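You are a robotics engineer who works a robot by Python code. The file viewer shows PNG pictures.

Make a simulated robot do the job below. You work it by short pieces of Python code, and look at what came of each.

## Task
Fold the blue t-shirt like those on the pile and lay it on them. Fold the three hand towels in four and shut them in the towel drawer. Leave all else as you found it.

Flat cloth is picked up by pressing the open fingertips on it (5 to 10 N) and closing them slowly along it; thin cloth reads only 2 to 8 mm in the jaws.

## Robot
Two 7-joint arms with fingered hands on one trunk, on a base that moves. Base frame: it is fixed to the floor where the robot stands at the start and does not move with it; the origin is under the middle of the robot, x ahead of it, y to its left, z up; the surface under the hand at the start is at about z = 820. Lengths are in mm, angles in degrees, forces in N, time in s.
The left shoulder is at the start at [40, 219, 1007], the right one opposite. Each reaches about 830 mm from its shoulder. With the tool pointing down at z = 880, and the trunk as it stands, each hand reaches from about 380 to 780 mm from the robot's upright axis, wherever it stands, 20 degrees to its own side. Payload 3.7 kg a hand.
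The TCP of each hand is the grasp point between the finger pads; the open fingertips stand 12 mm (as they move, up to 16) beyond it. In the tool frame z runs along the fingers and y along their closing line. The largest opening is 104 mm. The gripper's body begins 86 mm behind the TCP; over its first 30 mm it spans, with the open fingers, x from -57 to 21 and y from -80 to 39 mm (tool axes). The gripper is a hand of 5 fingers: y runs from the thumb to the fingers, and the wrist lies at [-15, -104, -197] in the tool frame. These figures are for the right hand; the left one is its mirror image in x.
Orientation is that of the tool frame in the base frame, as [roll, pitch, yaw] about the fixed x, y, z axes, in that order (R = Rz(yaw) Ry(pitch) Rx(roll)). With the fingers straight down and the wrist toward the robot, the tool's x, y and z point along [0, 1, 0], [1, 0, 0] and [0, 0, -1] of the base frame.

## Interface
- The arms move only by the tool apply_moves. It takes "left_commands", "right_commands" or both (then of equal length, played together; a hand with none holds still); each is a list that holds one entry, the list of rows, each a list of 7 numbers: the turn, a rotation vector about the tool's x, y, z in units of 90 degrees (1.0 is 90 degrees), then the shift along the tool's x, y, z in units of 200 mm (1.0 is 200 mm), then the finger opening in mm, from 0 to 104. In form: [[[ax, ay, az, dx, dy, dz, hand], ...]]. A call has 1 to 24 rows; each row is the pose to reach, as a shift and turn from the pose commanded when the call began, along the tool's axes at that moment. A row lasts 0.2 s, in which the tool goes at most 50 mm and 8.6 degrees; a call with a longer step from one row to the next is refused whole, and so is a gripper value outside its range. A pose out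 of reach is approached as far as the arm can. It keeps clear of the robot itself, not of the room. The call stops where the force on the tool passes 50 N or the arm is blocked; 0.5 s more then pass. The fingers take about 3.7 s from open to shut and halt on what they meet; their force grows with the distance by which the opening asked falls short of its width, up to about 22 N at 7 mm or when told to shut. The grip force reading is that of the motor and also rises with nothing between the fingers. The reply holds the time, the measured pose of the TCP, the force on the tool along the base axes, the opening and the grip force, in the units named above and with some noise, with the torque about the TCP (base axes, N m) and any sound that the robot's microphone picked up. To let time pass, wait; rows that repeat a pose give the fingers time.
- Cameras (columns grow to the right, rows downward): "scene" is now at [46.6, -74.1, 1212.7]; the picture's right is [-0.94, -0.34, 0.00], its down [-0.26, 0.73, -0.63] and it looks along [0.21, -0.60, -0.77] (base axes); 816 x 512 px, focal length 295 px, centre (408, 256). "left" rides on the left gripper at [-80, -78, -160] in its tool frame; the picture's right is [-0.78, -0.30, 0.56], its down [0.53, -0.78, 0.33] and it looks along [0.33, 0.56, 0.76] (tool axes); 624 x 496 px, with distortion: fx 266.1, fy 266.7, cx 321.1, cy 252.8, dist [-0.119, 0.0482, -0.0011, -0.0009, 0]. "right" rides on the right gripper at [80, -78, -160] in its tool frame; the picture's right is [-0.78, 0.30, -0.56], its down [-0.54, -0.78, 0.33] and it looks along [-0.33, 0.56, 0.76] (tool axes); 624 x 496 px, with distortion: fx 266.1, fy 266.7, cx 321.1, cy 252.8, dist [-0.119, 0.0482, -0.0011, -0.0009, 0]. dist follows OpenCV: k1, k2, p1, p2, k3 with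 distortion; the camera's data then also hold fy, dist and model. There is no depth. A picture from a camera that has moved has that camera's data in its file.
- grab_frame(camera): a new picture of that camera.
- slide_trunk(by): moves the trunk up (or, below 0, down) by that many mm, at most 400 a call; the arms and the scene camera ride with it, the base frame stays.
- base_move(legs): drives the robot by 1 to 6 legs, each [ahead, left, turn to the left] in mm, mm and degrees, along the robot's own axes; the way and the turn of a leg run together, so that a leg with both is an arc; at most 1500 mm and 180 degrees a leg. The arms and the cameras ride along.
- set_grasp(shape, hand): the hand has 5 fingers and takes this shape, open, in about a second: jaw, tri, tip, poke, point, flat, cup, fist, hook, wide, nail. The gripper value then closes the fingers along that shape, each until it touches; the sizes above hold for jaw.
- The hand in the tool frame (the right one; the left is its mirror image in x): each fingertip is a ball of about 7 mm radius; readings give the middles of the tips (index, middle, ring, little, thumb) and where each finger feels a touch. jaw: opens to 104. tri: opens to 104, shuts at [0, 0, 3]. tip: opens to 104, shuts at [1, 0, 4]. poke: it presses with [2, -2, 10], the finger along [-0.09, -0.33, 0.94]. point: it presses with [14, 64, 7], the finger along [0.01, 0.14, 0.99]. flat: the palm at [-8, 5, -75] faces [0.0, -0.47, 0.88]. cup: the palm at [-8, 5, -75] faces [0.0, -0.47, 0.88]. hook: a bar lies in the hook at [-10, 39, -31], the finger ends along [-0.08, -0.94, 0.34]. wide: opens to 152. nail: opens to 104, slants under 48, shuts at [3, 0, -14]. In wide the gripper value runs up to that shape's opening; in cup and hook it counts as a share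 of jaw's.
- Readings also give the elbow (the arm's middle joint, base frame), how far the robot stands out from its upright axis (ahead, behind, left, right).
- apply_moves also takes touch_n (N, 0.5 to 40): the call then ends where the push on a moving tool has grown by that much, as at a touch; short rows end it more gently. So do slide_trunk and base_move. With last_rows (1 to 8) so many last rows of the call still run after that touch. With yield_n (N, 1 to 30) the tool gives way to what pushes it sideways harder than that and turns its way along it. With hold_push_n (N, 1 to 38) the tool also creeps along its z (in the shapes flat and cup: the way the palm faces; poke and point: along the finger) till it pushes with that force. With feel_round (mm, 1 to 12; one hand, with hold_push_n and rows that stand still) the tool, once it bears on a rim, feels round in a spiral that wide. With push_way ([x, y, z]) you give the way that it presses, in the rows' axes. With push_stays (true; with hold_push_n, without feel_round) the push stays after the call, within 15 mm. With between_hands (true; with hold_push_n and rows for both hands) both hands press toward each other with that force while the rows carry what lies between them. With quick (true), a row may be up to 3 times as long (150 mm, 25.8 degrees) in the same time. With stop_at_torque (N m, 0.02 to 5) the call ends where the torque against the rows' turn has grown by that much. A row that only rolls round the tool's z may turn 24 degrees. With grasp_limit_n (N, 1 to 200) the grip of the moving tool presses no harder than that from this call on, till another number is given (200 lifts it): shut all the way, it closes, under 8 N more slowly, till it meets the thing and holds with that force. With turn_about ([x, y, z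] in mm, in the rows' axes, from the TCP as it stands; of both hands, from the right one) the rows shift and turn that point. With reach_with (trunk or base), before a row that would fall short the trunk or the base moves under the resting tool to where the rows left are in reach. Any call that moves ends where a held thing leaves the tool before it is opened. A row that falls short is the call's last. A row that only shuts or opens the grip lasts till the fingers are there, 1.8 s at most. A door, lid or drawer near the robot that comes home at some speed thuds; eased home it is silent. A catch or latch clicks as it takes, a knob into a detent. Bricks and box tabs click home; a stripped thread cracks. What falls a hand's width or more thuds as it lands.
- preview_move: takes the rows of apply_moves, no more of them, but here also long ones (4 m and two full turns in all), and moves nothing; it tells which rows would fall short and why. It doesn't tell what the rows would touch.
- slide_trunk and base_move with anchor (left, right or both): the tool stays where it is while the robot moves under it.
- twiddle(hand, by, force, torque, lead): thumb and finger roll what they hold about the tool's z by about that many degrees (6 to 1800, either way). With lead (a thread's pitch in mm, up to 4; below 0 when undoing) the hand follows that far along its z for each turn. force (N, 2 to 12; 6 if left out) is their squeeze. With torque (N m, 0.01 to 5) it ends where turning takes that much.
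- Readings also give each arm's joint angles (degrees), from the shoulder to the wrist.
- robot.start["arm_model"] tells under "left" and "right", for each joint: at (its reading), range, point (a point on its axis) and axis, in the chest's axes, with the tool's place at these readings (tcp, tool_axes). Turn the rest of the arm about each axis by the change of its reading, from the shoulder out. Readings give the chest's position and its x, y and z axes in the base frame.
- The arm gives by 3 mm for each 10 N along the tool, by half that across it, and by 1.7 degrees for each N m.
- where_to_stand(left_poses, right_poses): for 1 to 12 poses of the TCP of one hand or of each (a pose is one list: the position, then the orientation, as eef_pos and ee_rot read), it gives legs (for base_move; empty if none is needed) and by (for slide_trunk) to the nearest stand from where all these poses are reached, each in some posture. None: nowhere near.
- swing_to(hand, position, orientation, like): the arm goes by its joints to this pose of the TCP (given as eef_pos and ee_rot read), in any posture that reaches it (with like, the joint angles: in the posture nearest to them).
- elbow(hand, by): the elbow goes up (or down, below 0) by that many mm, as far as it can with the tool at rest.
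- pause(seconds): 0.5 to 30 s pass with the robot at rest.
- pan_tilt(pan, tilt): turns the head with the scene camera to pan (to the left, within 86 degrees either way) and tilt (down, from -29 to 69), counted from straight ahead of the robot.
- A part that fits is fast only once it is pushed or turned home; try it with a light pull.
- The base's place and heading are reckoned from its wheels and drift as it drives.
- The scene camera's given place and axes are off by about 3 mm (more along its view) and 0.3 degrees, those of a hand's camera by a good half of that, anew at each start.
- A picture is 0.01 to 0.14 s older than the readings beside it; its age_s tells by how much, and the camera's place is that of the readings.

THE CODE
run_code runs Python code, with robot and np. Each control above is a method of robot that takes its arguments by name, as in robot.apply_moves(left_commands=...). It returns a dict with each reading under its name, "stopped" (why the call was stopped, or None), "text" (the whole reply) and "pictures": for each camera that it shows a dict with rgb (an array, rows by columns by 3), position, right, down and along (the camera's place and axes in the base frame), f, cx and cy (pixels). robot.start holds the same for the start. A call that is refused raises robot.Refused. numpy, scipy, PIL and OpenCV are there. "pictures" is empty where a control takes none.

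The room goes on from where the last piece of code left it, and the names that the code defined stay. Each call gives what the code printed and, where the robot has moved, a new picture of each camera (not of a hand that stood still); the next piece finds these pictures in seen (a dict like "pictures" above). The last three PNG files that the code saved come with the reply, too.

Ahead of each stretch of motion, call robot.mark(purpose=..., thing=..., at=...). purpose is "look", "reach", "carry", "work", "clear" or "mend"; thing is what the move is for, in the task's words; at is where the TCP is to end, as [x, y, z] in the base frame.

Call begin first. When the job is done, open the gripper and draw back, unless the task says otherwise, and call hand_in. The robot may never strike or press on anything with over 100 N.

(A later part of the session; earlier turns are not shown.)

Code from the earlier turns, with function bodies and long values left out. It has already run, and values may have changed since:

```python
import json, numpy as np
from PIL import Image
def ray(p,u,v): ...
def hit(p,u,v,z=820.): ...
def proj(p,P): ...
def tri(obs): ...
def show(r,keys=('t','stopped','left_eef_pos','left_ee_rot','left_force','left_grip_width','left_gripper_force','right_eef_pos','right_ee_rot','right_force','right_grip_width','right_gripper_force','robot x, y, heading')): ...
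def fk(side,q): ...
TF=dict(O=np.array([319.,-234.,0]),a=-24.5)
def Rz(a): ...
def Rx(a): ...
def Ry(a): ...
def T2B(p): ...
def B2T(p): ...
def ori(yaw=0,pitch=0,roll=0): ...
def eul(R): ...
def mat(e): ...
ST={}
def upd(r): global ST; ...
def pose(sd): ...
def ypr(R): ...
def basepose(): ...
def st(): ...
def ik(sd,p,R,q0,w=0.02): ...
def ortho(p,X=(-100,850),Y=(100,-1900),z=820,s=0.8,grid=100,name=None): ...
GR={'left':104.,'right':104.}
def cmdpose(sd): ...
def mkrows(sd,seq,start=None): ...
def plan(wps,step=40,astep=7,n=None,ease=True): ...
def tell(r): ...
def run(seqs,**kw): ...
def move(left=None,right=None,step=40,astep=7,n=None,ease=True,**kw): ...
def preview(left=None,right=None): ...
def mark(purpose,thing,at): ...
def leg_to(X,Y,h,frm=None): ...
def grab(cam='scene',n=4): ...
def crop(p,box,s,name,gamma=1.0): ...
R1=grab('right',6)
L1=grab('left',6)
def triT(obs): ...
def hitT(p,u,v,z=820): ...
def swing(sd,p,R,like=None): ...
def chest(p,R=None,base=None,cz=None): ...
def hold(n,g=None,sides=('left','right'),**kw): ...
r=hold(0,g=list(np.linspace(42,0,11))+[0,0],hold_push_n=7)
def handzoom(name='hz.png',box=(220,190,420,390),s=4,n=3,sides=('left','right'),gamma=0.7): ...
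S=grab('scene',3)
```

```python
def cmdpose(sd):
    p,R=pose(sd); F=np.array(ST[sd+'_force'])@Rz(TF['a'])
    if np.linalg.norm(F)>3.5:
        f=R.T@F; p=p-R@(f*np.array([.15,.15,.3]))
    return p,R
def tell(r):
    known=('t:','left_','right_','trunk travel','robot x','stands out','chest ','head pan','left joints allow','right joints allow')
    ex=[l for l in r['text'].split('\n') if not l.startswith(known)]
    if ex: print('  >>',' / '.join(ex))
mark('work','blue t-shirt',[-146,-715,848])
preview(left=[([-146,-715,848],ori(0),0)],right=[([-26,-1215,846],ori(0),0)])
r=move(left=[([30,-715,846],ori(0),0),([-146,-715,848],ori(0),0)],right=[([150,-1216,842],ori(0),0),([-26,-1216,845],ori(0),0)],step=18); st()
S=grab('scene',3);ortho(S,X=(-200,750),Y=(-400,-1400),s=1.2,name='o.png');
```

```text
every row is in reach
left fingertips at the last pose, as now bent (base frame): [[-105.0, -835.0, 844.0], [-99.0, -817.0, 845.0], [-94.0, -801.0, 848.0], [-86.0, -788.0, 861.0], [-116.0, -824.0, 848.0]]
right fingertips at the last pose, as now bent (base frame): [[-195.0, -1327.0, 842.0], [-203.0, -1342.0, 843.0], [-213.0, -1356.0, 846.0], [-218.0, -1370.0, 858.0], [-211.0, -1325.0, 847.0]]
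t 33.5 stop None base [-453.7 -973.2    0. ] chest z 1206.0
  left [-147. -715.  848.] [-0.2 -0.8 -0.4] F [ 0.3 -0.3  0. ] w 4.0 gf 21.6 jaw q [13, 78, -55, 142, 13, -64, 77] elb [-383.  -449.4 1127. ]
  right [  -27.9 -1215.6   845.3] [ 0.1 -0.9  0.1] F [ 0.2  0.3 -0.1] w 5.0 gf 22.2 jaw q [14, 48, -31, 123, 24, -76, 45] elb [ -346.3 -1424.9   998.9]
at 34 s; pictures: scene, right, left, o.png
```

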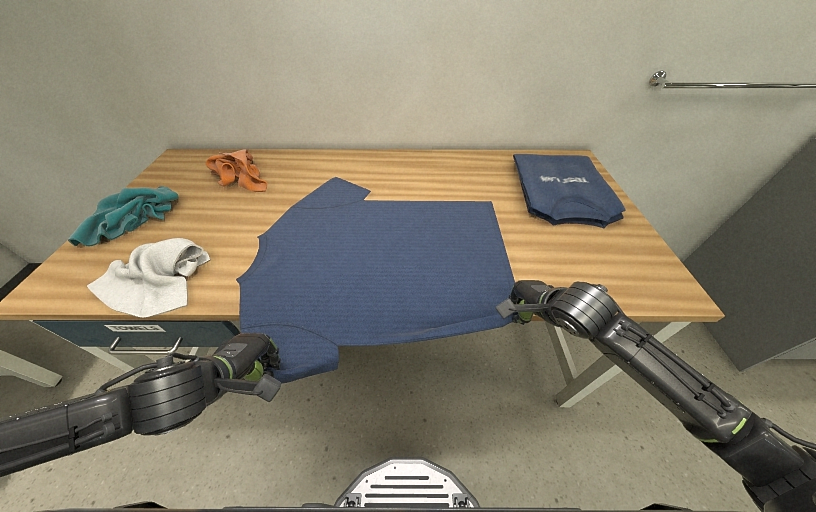

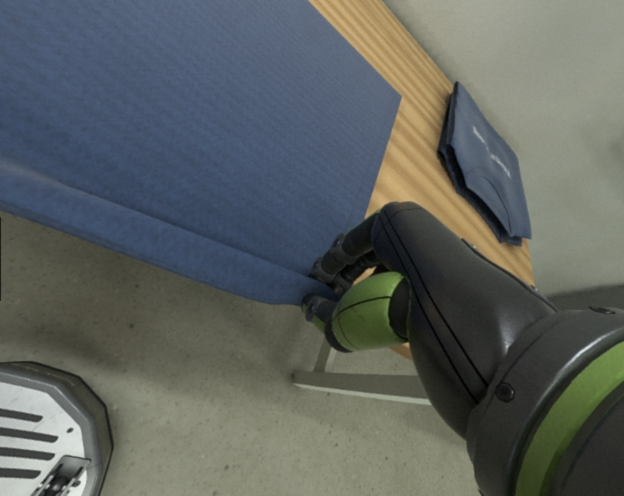

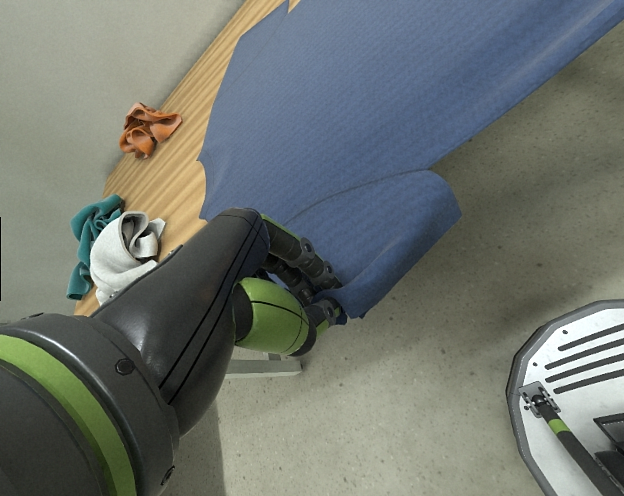

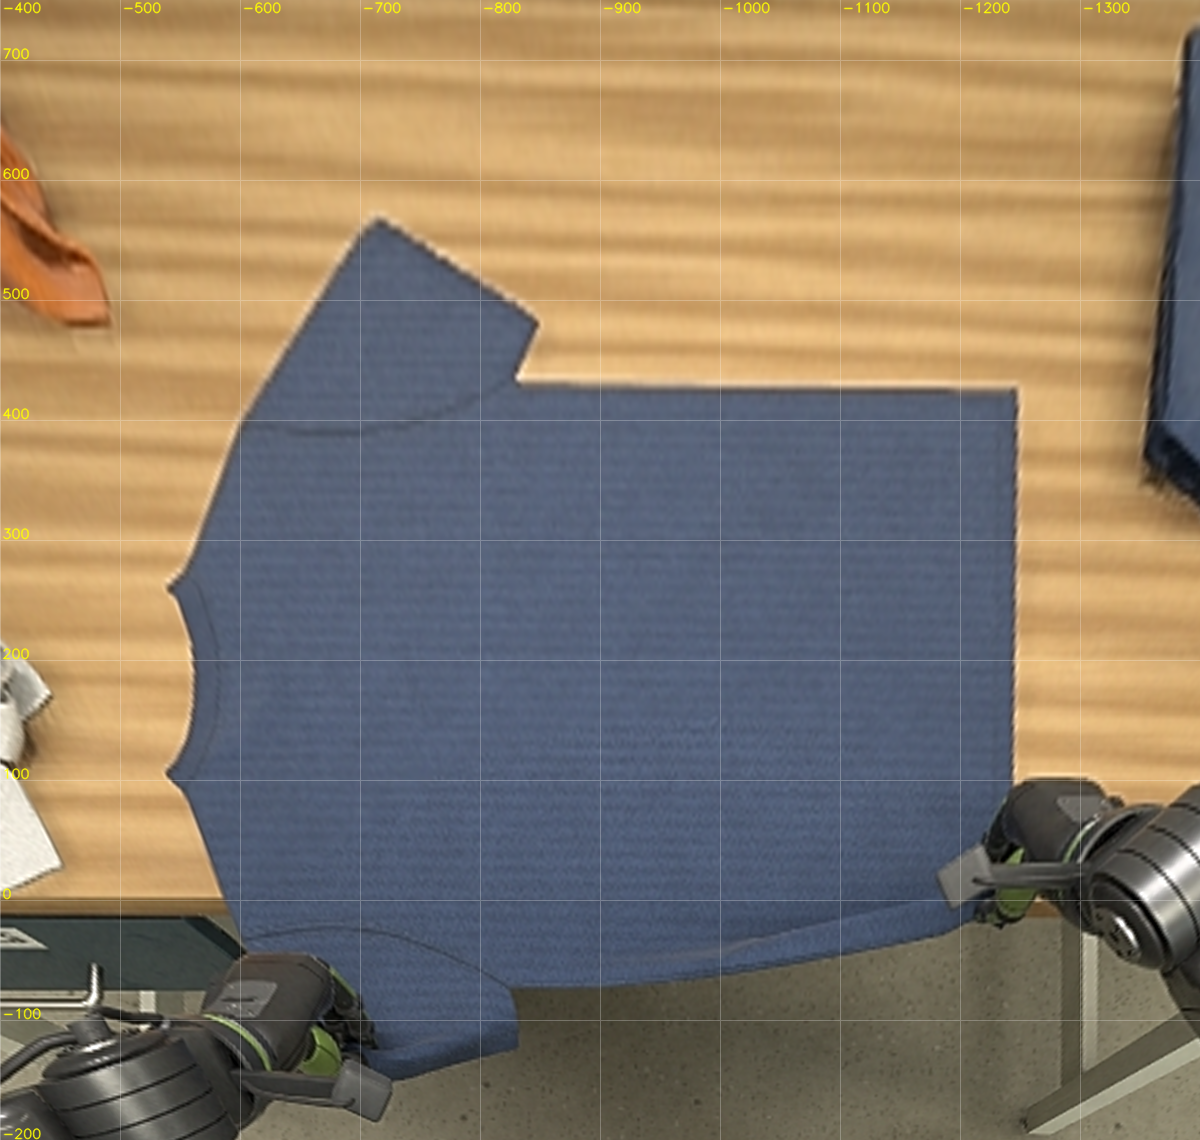

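```python
mark('work','blue t-shirt',[208,-715,858])
Lw=[([-122,-715,925],ori(0,0),0),([-50,-715,982],ori(0,0),0),([44,-715,997],ori(0,-3),0),([128,-715,968],ori(0,-6),0),([185,-715,912],ori(0,-8),0),([208,-715,860],ori(0,-8),0)]
Rw=[([-18,-1216,868],ori(0,-4),0),([8,-1216,882],ori(0,-10),0),([36,-1216,886],ori(0,-17),0),([60,-1216,878],ori(0,-24),0),([76,-1216,864],ori(0,-28),0),([82,-1216,852],ori(0,-30),0)]
r=robot.preview_move(left_commands=[mkrows('left',Lw)],right_commands=[mkrows('right',Rw)]); print(r['text'])
if r['text'].startswith('every row'):
    r=move(left=Lw,right=Rw,step=28); st()
    S=grab('scene',3);ortho(S,X=(-200,750),Y=(-400,-1400),s=1.2,name='o.png');
```

```text
left hand would fall short: row 1 (row 1: joint 4 at its end (1 is at the shoulder); short by 61.0 mm and 0.0 degrees; another posture of the arm reaches the last pose; with reach_with the robot looks for a place from which the rows are in reach)
left fingertips at the last pose, as now bent (base frame): [[216.0, -983.0, 856.0], [223.0, -964.0, 858.0], [226.0, -948.0, 861.0], [236.0, -935.0, 874.0], [208.0, -972.0, 862.0]]
right fingertips at the last pose, as now bent (base frame): [[-100.0, -1374.0, 841.0], [-108.0, -1388.0, 845.0], [-117.0, -1401.0, 850.0], [-117.0, -1419.0, 859.0], [-111.0, -1374.0, 853.0]]
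at 34 s; pictures: scene
```

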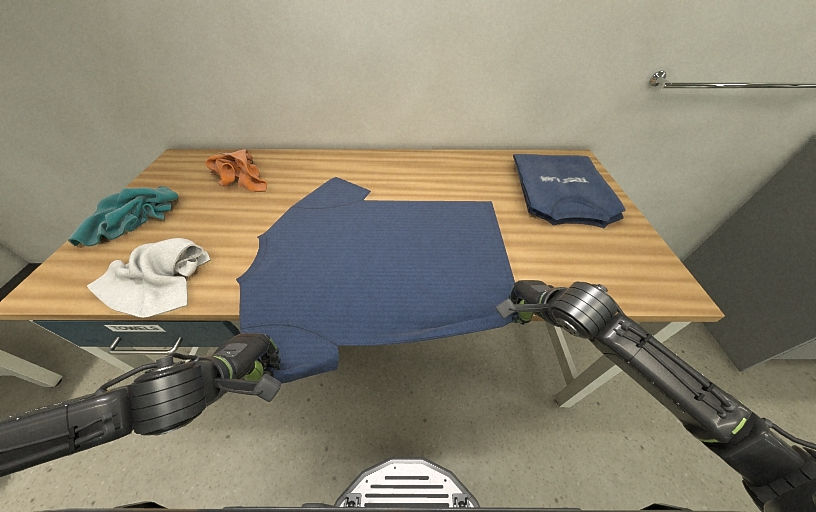

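```python
Lw=[([-112,-715,915],ori(0,-15),0),([-45,-715,975],ori(0,-20),0),([44,-715,995],ori(0,-20),0),([128,-715,968],ori(0,-16),0),([185,-715,912],ori(0,-12),0),([208,-715,860],ori(0,-9),0)]
sq=plan({'left':Lw,'right':Rw},step=28); print(len(sq['left']))
r=robot.preview_move(left_commands=[mkrows('left',sq['left'])],right_commands=[mkrows('right',sq['right'])]); print(r['text'])
if r['text'].startswith('every row'):
    r=run(sq); st()
    S=grab('scene',3);ortho(S,X=(-200,750),Y=(-400,-1400),s=1.2,name='o.png');
```

```text
19
every row is in reach
left fingertips at the last pose, as now bent (base frame): [[216.0, -983.0, 856.0], [223.0, -964.0, 857.0], [226.0, -948.0, 861.0], [237.0, -935.0, 874.0], [208.0, -972.0, 862.0]]
right fingertips at the last pose, as now bent (base frame): [[-100.0, -1374.0, 841.0], [-108.0, -1388.0, 845.0], [-117.0, -1401.0, 850.0], [-117.0, -1419.0, 859.0], [-111.0, -1374.0, 853.0]]
t 38.3 stop None base [-453.7 -973.2    0. ] chest z 1205.7
  left [ 207.6 -715.1  860.7] [-0.1 -9.   0.3] F [-0.4  0.  -0.2] w 1.9 gf 21.5 jaw q [62, 27, -54, 53, 47, -65, 20] elb [-152.4 -627.6 1078.8]
  right [   82.4 -1216.9   852.2] [ -0.2 -29.6  -0.2] F [-0.3 -0.   0.6] w 2.8 gf 22.1 jaw q [49, 28, -38, 72, 43, -95, 23] elb [ -187.2 -1330.4  1031.1]
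at 39 s; pictures: scene, right, left, o.png
```

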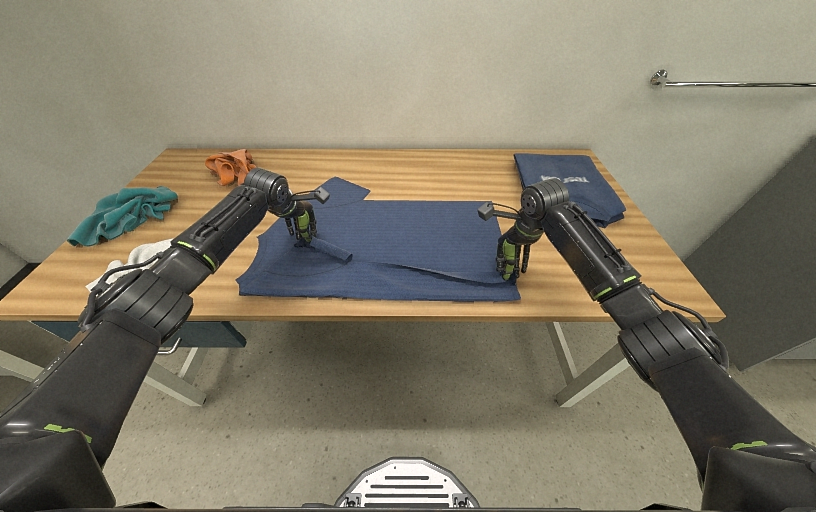

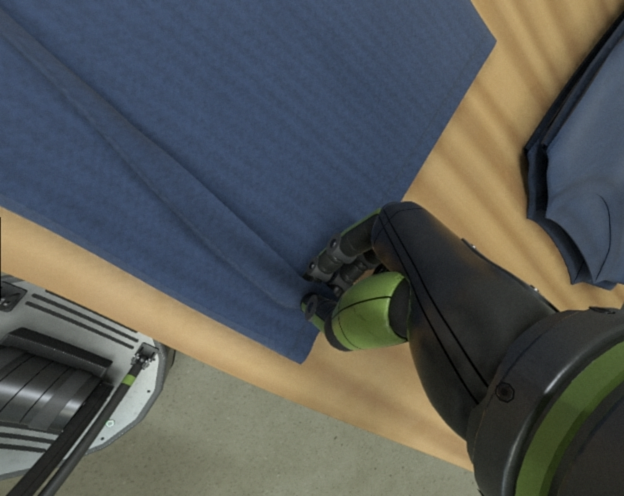

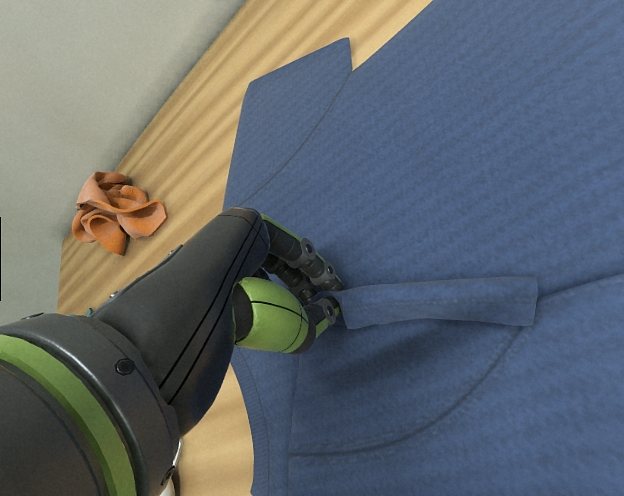

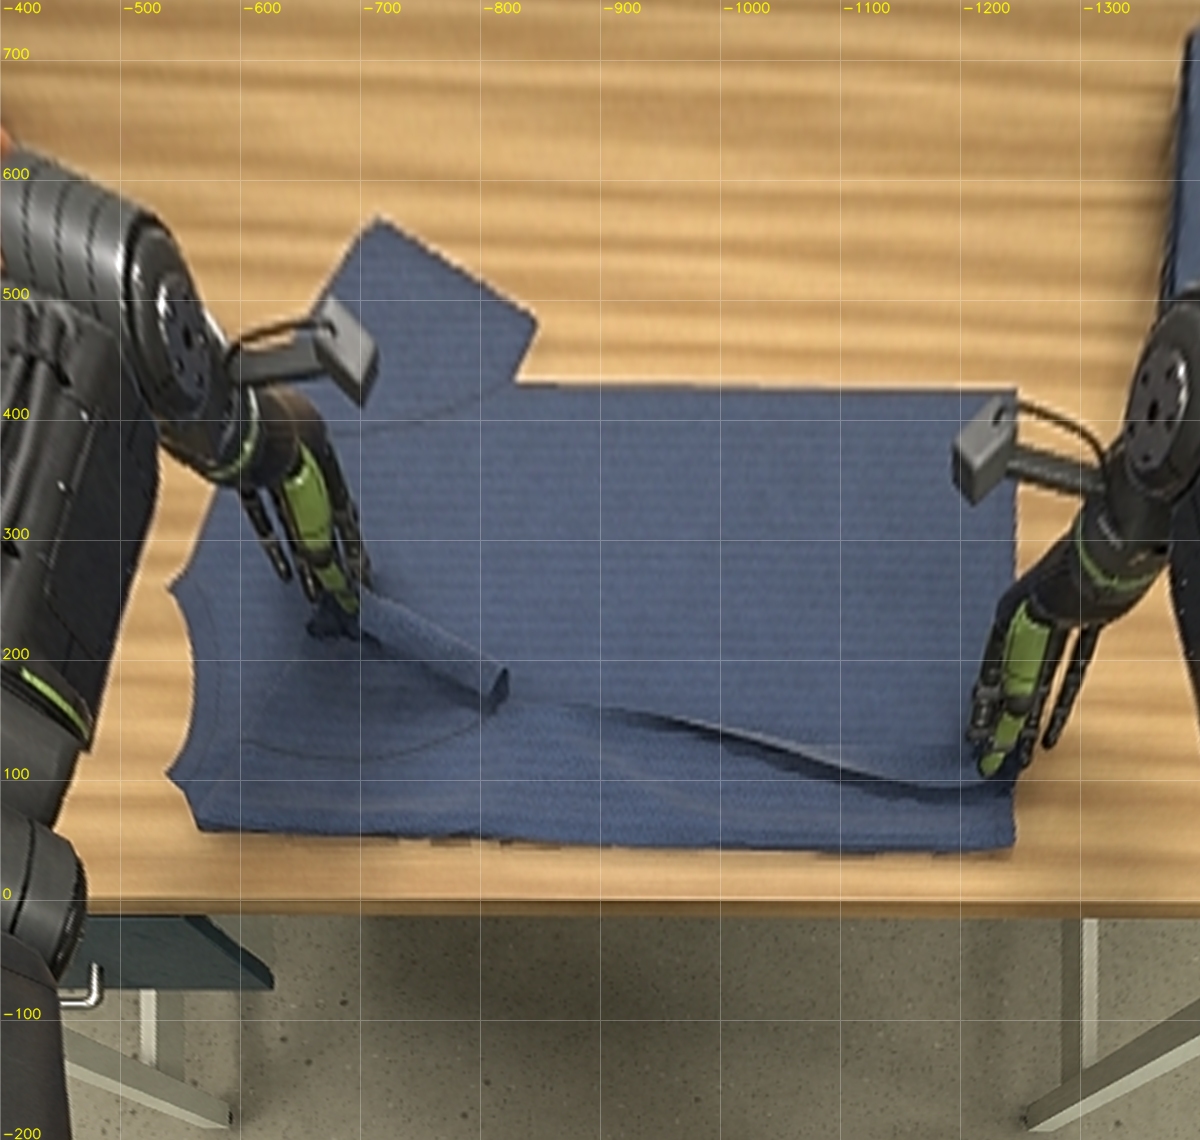

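```python
mark('clear','blue t-shirt',[270,-715,900])
r=move(left=[([196,-715,848],ori(0,-8),0)],right=[([82,-1216,848],ori(0,-30),0)],n=2)
r=move(left=[([208,-715,848],ori(0,-6),40)],right=[([94,-1216,848],ori(0,-26),40)],n=7); st()
handzoom()
r=move(left=[([250,-715,850],ori(0,0),46),([275,-715,895],ori(0,5),46)],right=[([150,-1216,848],ori(0,-10),46),([185,-1216,895],ori(0,0),46)],step=20,astep=5); st()
S=grab('scene',3);ortho(S,X=(-200,750),Y=(-400,-1400),s=1.2,name='o.png');
```

```text
t 41.9 stop None base [-453.7 -973.2    0. ] chest z 1205.7
  left [ 208.7 -714.9  848.1] [-0.2 -6.4 -0.2] F [-0.3 -0.1 -0.1] w 40.3 gf 0.1 jaw q [59, 28, -53, 55, 46, -61, 21] elb [-160.3 -622.6 1068.8]
  right [   93.9 -1216.4   847.8] [  0.1 -26.1   0.2] F [-0.4  0.1  0.4] w 39.1 gf 0.1 jaw q [48, 28, -38, 72, 42, -91, 22] elb [ -188.9 -1331.3  1028.1]
t 45.2 stop None base [-453.7 -973.2    0. ] chest z 1205.7
  left [ 274.4 -714.1  895.5] [0.2 5.1 0. ] F [-0.1 -0.  -0.2] w 45.6 gf 0.0 jaw q [64, 23, -51, 46, 42, -51, 18] elb [-139.8 -645.9 1089.2]
  right [  184.9 -1215.4   895.4] [ 0.4 -0.   0.2] F [-0.   0.3  0.1] w 45.0 gf 0.1 jaw q [48, 28, -36, 76, 32, -71, 24] elb [ -190.9 -1334.3  1029.1]
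at 45 s; pictures: scene, right, left, hz.png, o.png
```

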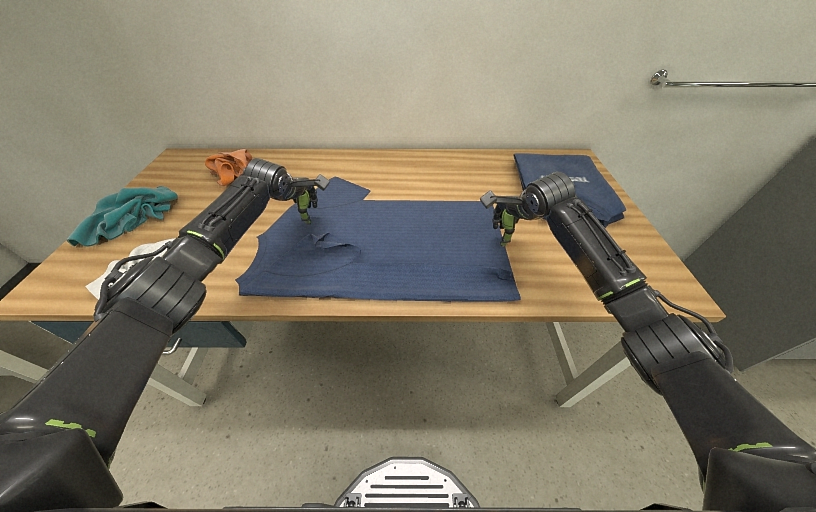

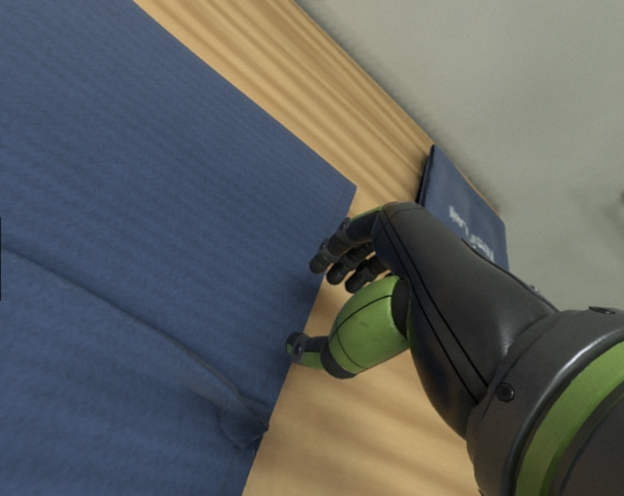

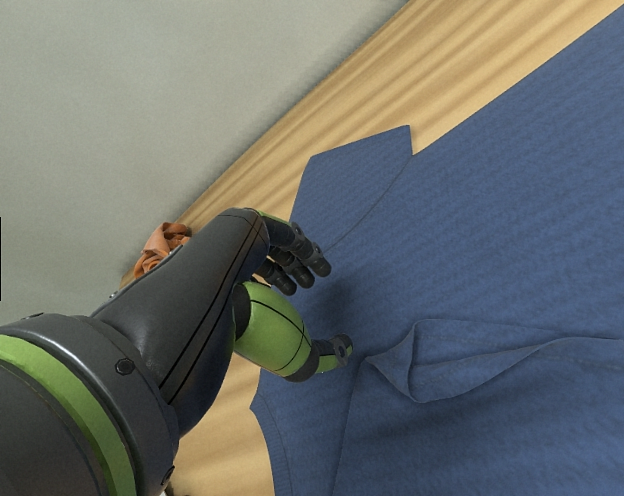

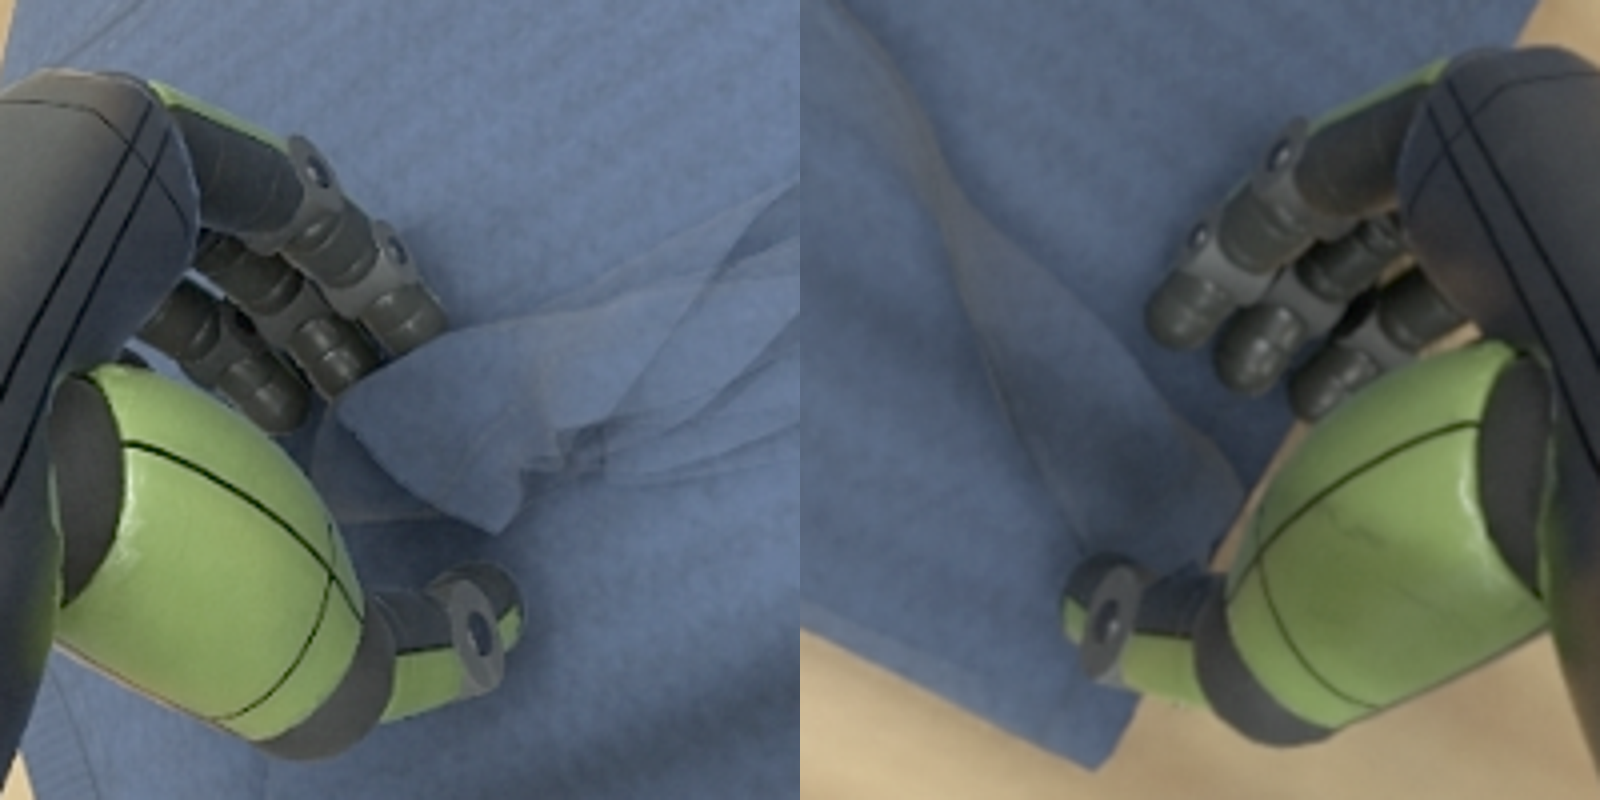

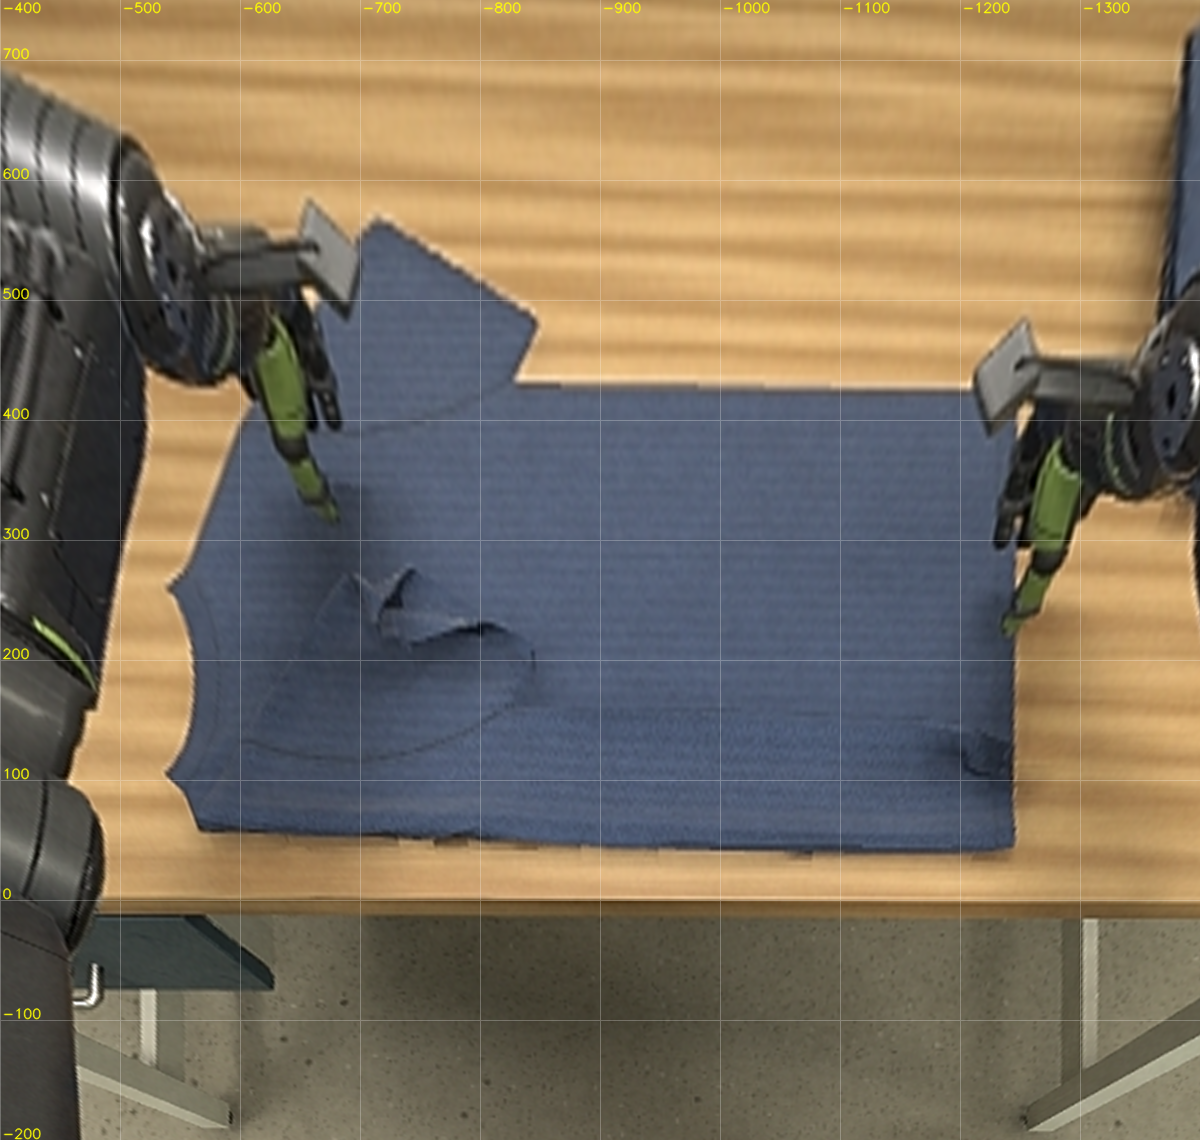

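```python
Lc=grab('left',5);Rc=grab('right',5);S=grab('scene',5)
def enh(p,box,s,lo=None,hi=None):
    im=Image.fromarray(p['rgb']).crop(box); a=np.array(im.resize((int(im.width*s),int(im.height*s)),Image.BICUBIC)).astype(float)
    g=a.mean(2); lo=np.percentile(g,1) if lo is None else lo; hi=np.percentile(g,85) if hi is None else hi
    return (np.clip((a-lo*0.8)/(hi*1.35-lo*0.8),0,1)*255).astype(np.uint8)
Image.fromarray(np.hstack([enh(Lc,(340,280,580,440),4),enh(Rc,(150,330,310,490),4)])).save('a.png')
Image.fromarray(np.hstack([enh(S,(290,215,380,275),10),enh(S,(470,245,530,305),10)])).save('b.png')
```

```text
at 45 s; pictures: a.png, b.png
```

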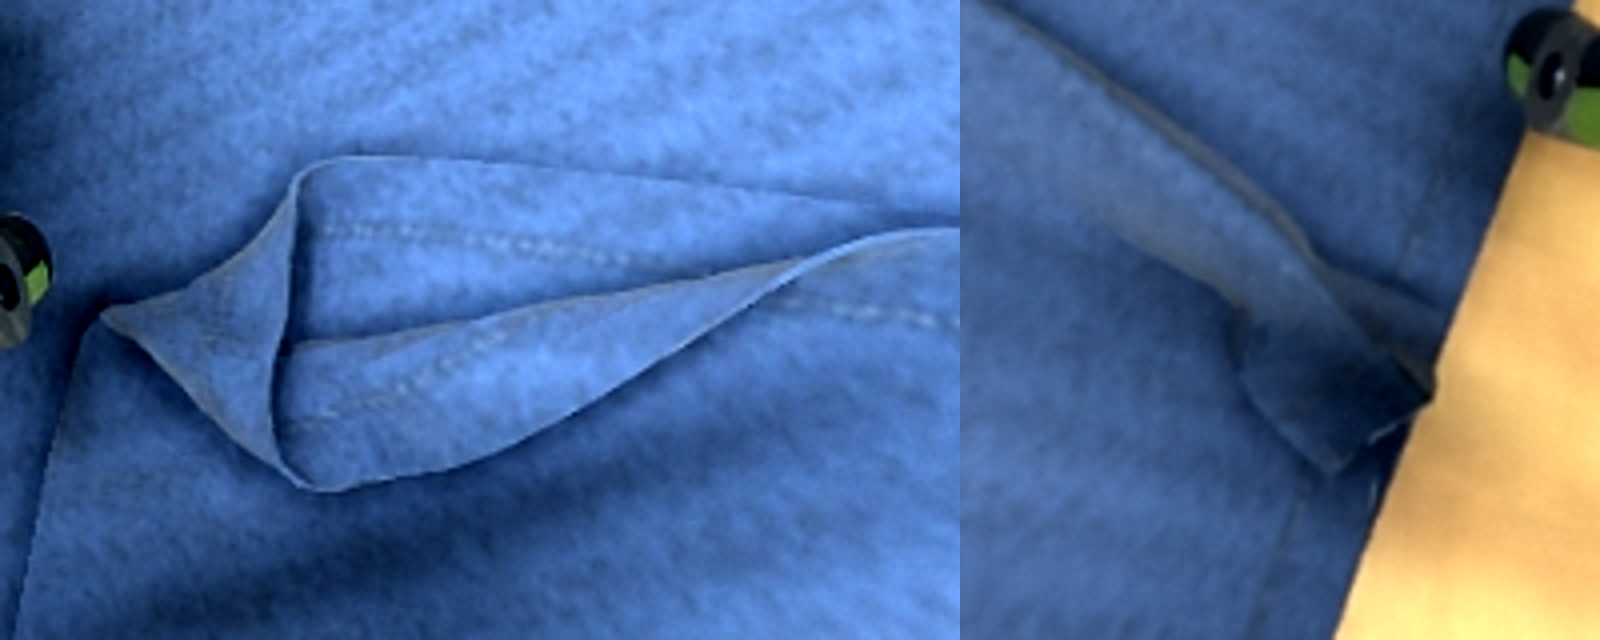

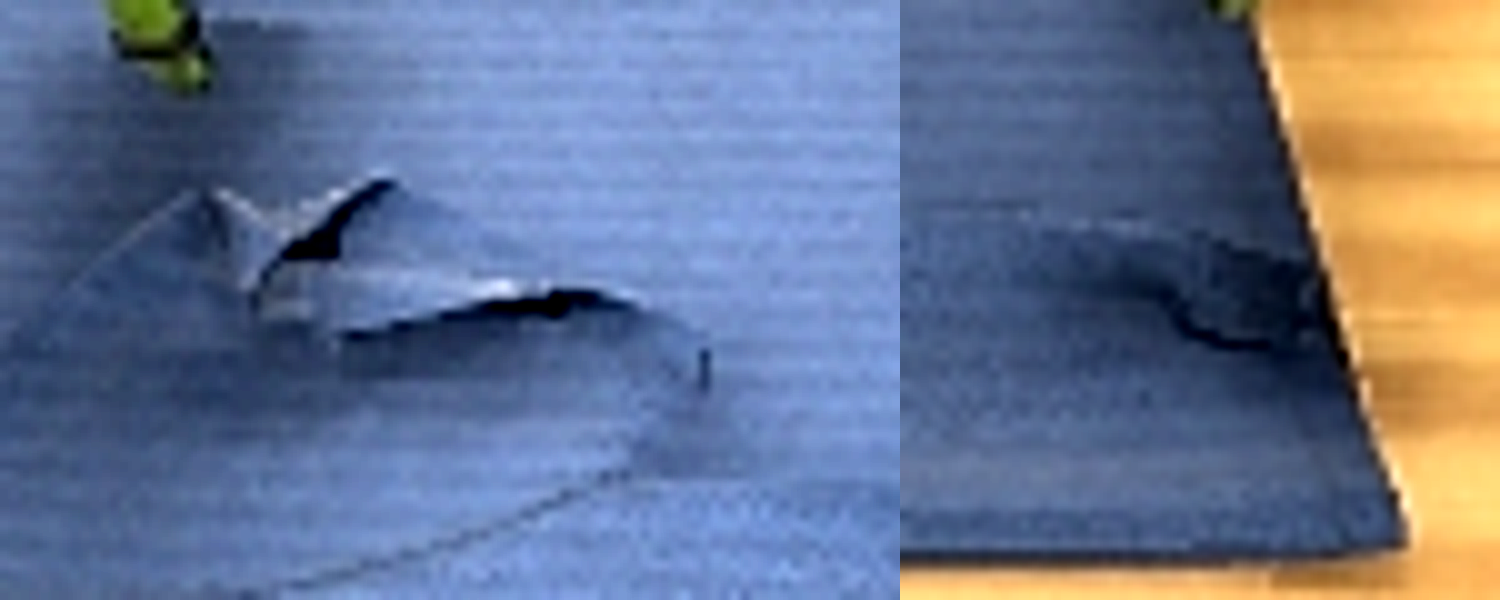

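```python
mark('reach','blue t-shirt',[520,-718,835])
r=upd(robot.base_move(legs=[leg_to(-190,-973,0)])); tell(r); st()
r=move(left=[([520,-718,868],ori(0),40)],right=[([395,-1220,865],ori(0),40)],n=4); st()
Lc=grab('left',3);Rc=grab('right',3);S=grab('scene',3)
a=ortho(Lc,X=(350,650),Y=(-600,-900),z=823,s=2.5,grid=50,name='a.png');b=ortho(Rc,X=(250,550),Y=(-1050,-1350),z=820,s=2.5,grid=50,name='b.png')
def cat(names,out): 
    ims=[np.array(Image.open(n)) for n in names]; h=max(i.shape[0] for i in ims)
    Image.fromarray(np.hstack([np.pad(i,((0,h-i.shape[0]),(0,6),(0,0))) for i in ims])).save(out)
    import os
    for n in names: 
        if n!=out: os.remove(n)
cat(['a.png','b.png'],'ab.png')
ortho(S,X=(-100,750),Y=(-400,-1400),s=1.2,name='o.png');
```

```text
t 48.0 stop None base [-198.4 -976.5    0. ] chest z 1205.8
  left [ 533.4 -716.6  895.4] [0.2 5.1 0. ] F [0.  0.2 0. ] w 45.6 gf 0.1 jaw q [64, 23, -51, 46, 42, -51, 18] elb [ 119.4 -647.6 1088.9]
  right [  443.1 -1217.6   895.4] [ 0.4 -0.   0.2] F [-0.1  0.   0.1] w 45.0 gf 0.1 jaw q [48, 28, -36, 76, 32, -71, 24] elb [   67.4 -1336.5  1029.2]
t 49.4 stop None base [-198.4 -976.5    0. ] chest z 1205.8
  left [ 520.1 -718.3  867.9] [ 0.1 -0.   0. ] F [-0.2 -0.1  0. ] w 41.2 gf 0.0 jaw q [64, 21, -51, 41, 44, -52, 15] elb [ 122.1 -658.5 1086. ]
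  right [  394.4 -1219.9   865. ] [-0.1 -0.   0.1] F [ 0.1  0.  -0.1] w 40.9 gf 0.0 jaw q [39, 33, -35, 88, 29, -72, 29] elb [   27.1 -1359.2  1004.1]
at 49 s; pictures: scene, right, left, ab.png, o.png
```

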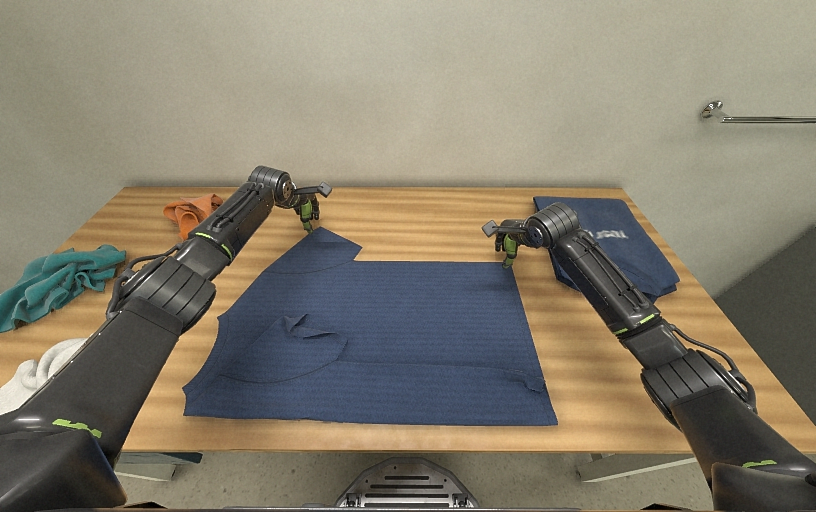

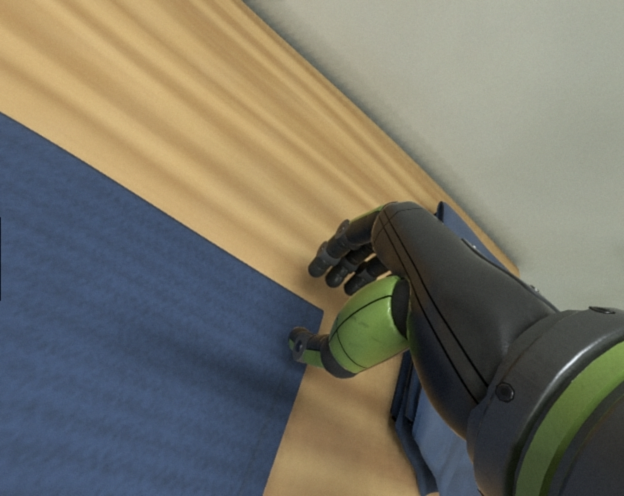

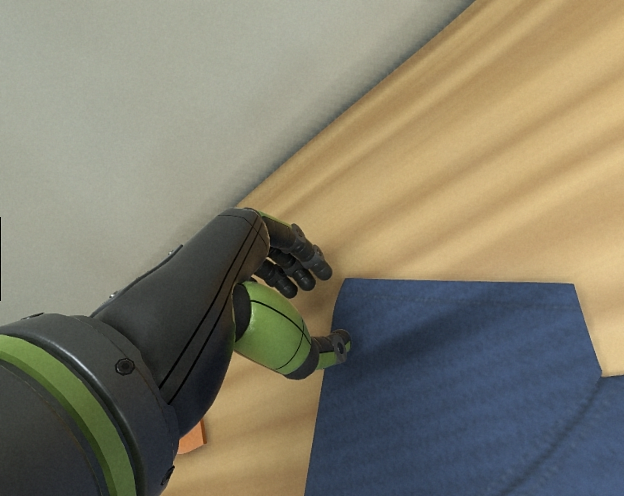

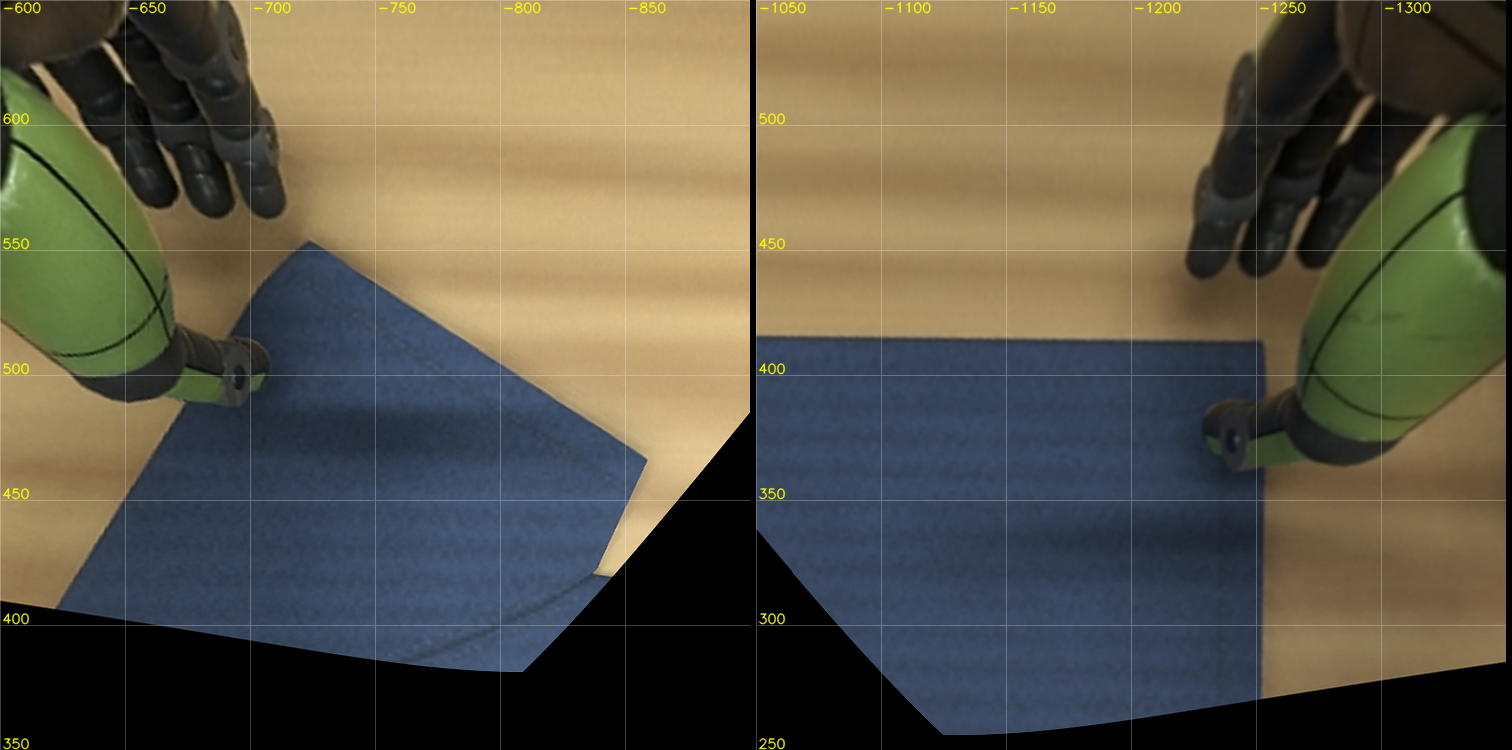

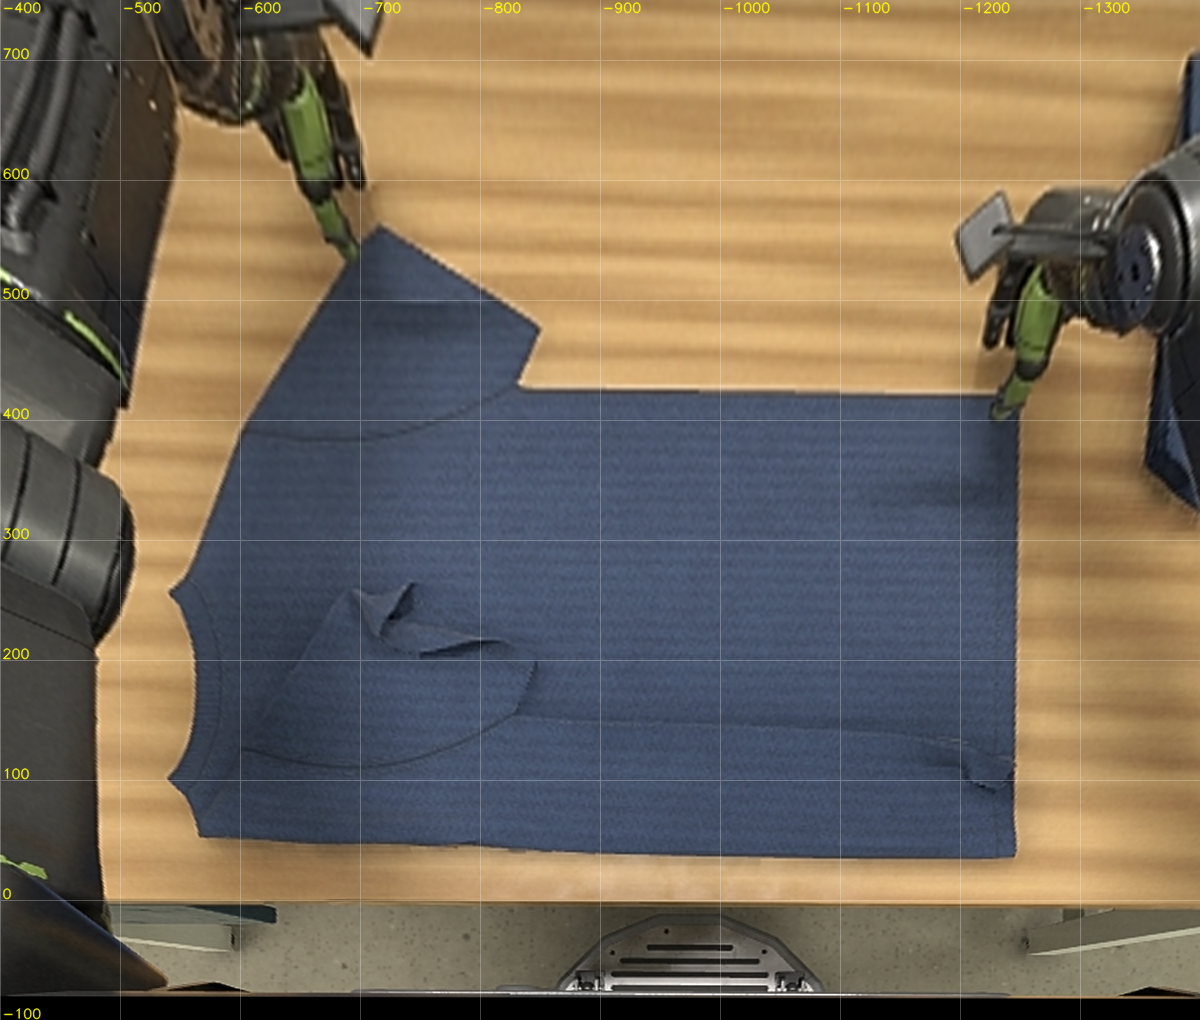

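```python
def pinch(sides,g0,shift=None,F=7,n0=4,n=10):
    """press, then close slowly; shift[sd]: TCP travel along tool y during the closing"""
    r=hold(n0,sides=sides,hold_push_n=F)
    for k in range(3):
        if all(ST[sd+'_force'][2]>F*0.6 for sd in sides): break
        r=hold(2,sides=sides,hold_push_n=F)
    print('pressed',[(sd,pose(sd)[0],ST[sd+'_force']) for sd in sides])
    args={}
    for sd in sides:
        gg=g0[sd] if isinstance(g0,dict) else g0
        s=0 if shift is None else (shift[sd] if isinstance(shift,dict) else shift)
        fr=list(np.arange(1,n+1)/n)+[1,1]
        args[sd+'_commands']=[[[0,0,0,0,float(s*f/200),0,float(max(0,gg*(1-f)))] for f in fr]]; GR[sd]=0.
    r=upd(robot.apply_moves(**args,hold_push_n=F)); tell(r); return r
mark('reach','blue t-shirt',[516,-724,835])
r=move(left=[([516,-724,840],ori(0),40)],right=[([383,-1228,836],ori(0),40)],n=3)
r=pinch(('left','right'),40,shift=-15); st()
handzoom()
```

```text
pressed [('left', array([ 516.2, -724.2,  836.9]), [0.1, 0.9, 6.7]), ('right', array([  383.8, -1227.9,   830.9]), [-0.5, 0.0, 7.6])]
t 54.7 stop None base [-198.4 -976.5    0. ] chest z 1205.7
  left [ 501.8 -725.4  836.2] [ 0.1  0.6 -0.2] F [ 0.7 -1.2  7.9] w 3.1 gf 21.8 jaw q [59, 23, -51, 46, 41, -50, 19] elb [ 107.6 -651.  1063. ]
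  right [  370.1 -1228.5   830.8] [-0.1  0.7  0.2] F [ 1.6 -0.8  8. ] w 8.1 gf 21.8 jaw q [32, 35, -34, 91, 27, -67, 31] elb [   -0.2 -1369.2   990. ]
at 56 s; pictures: scene, right, left, hz.png
```

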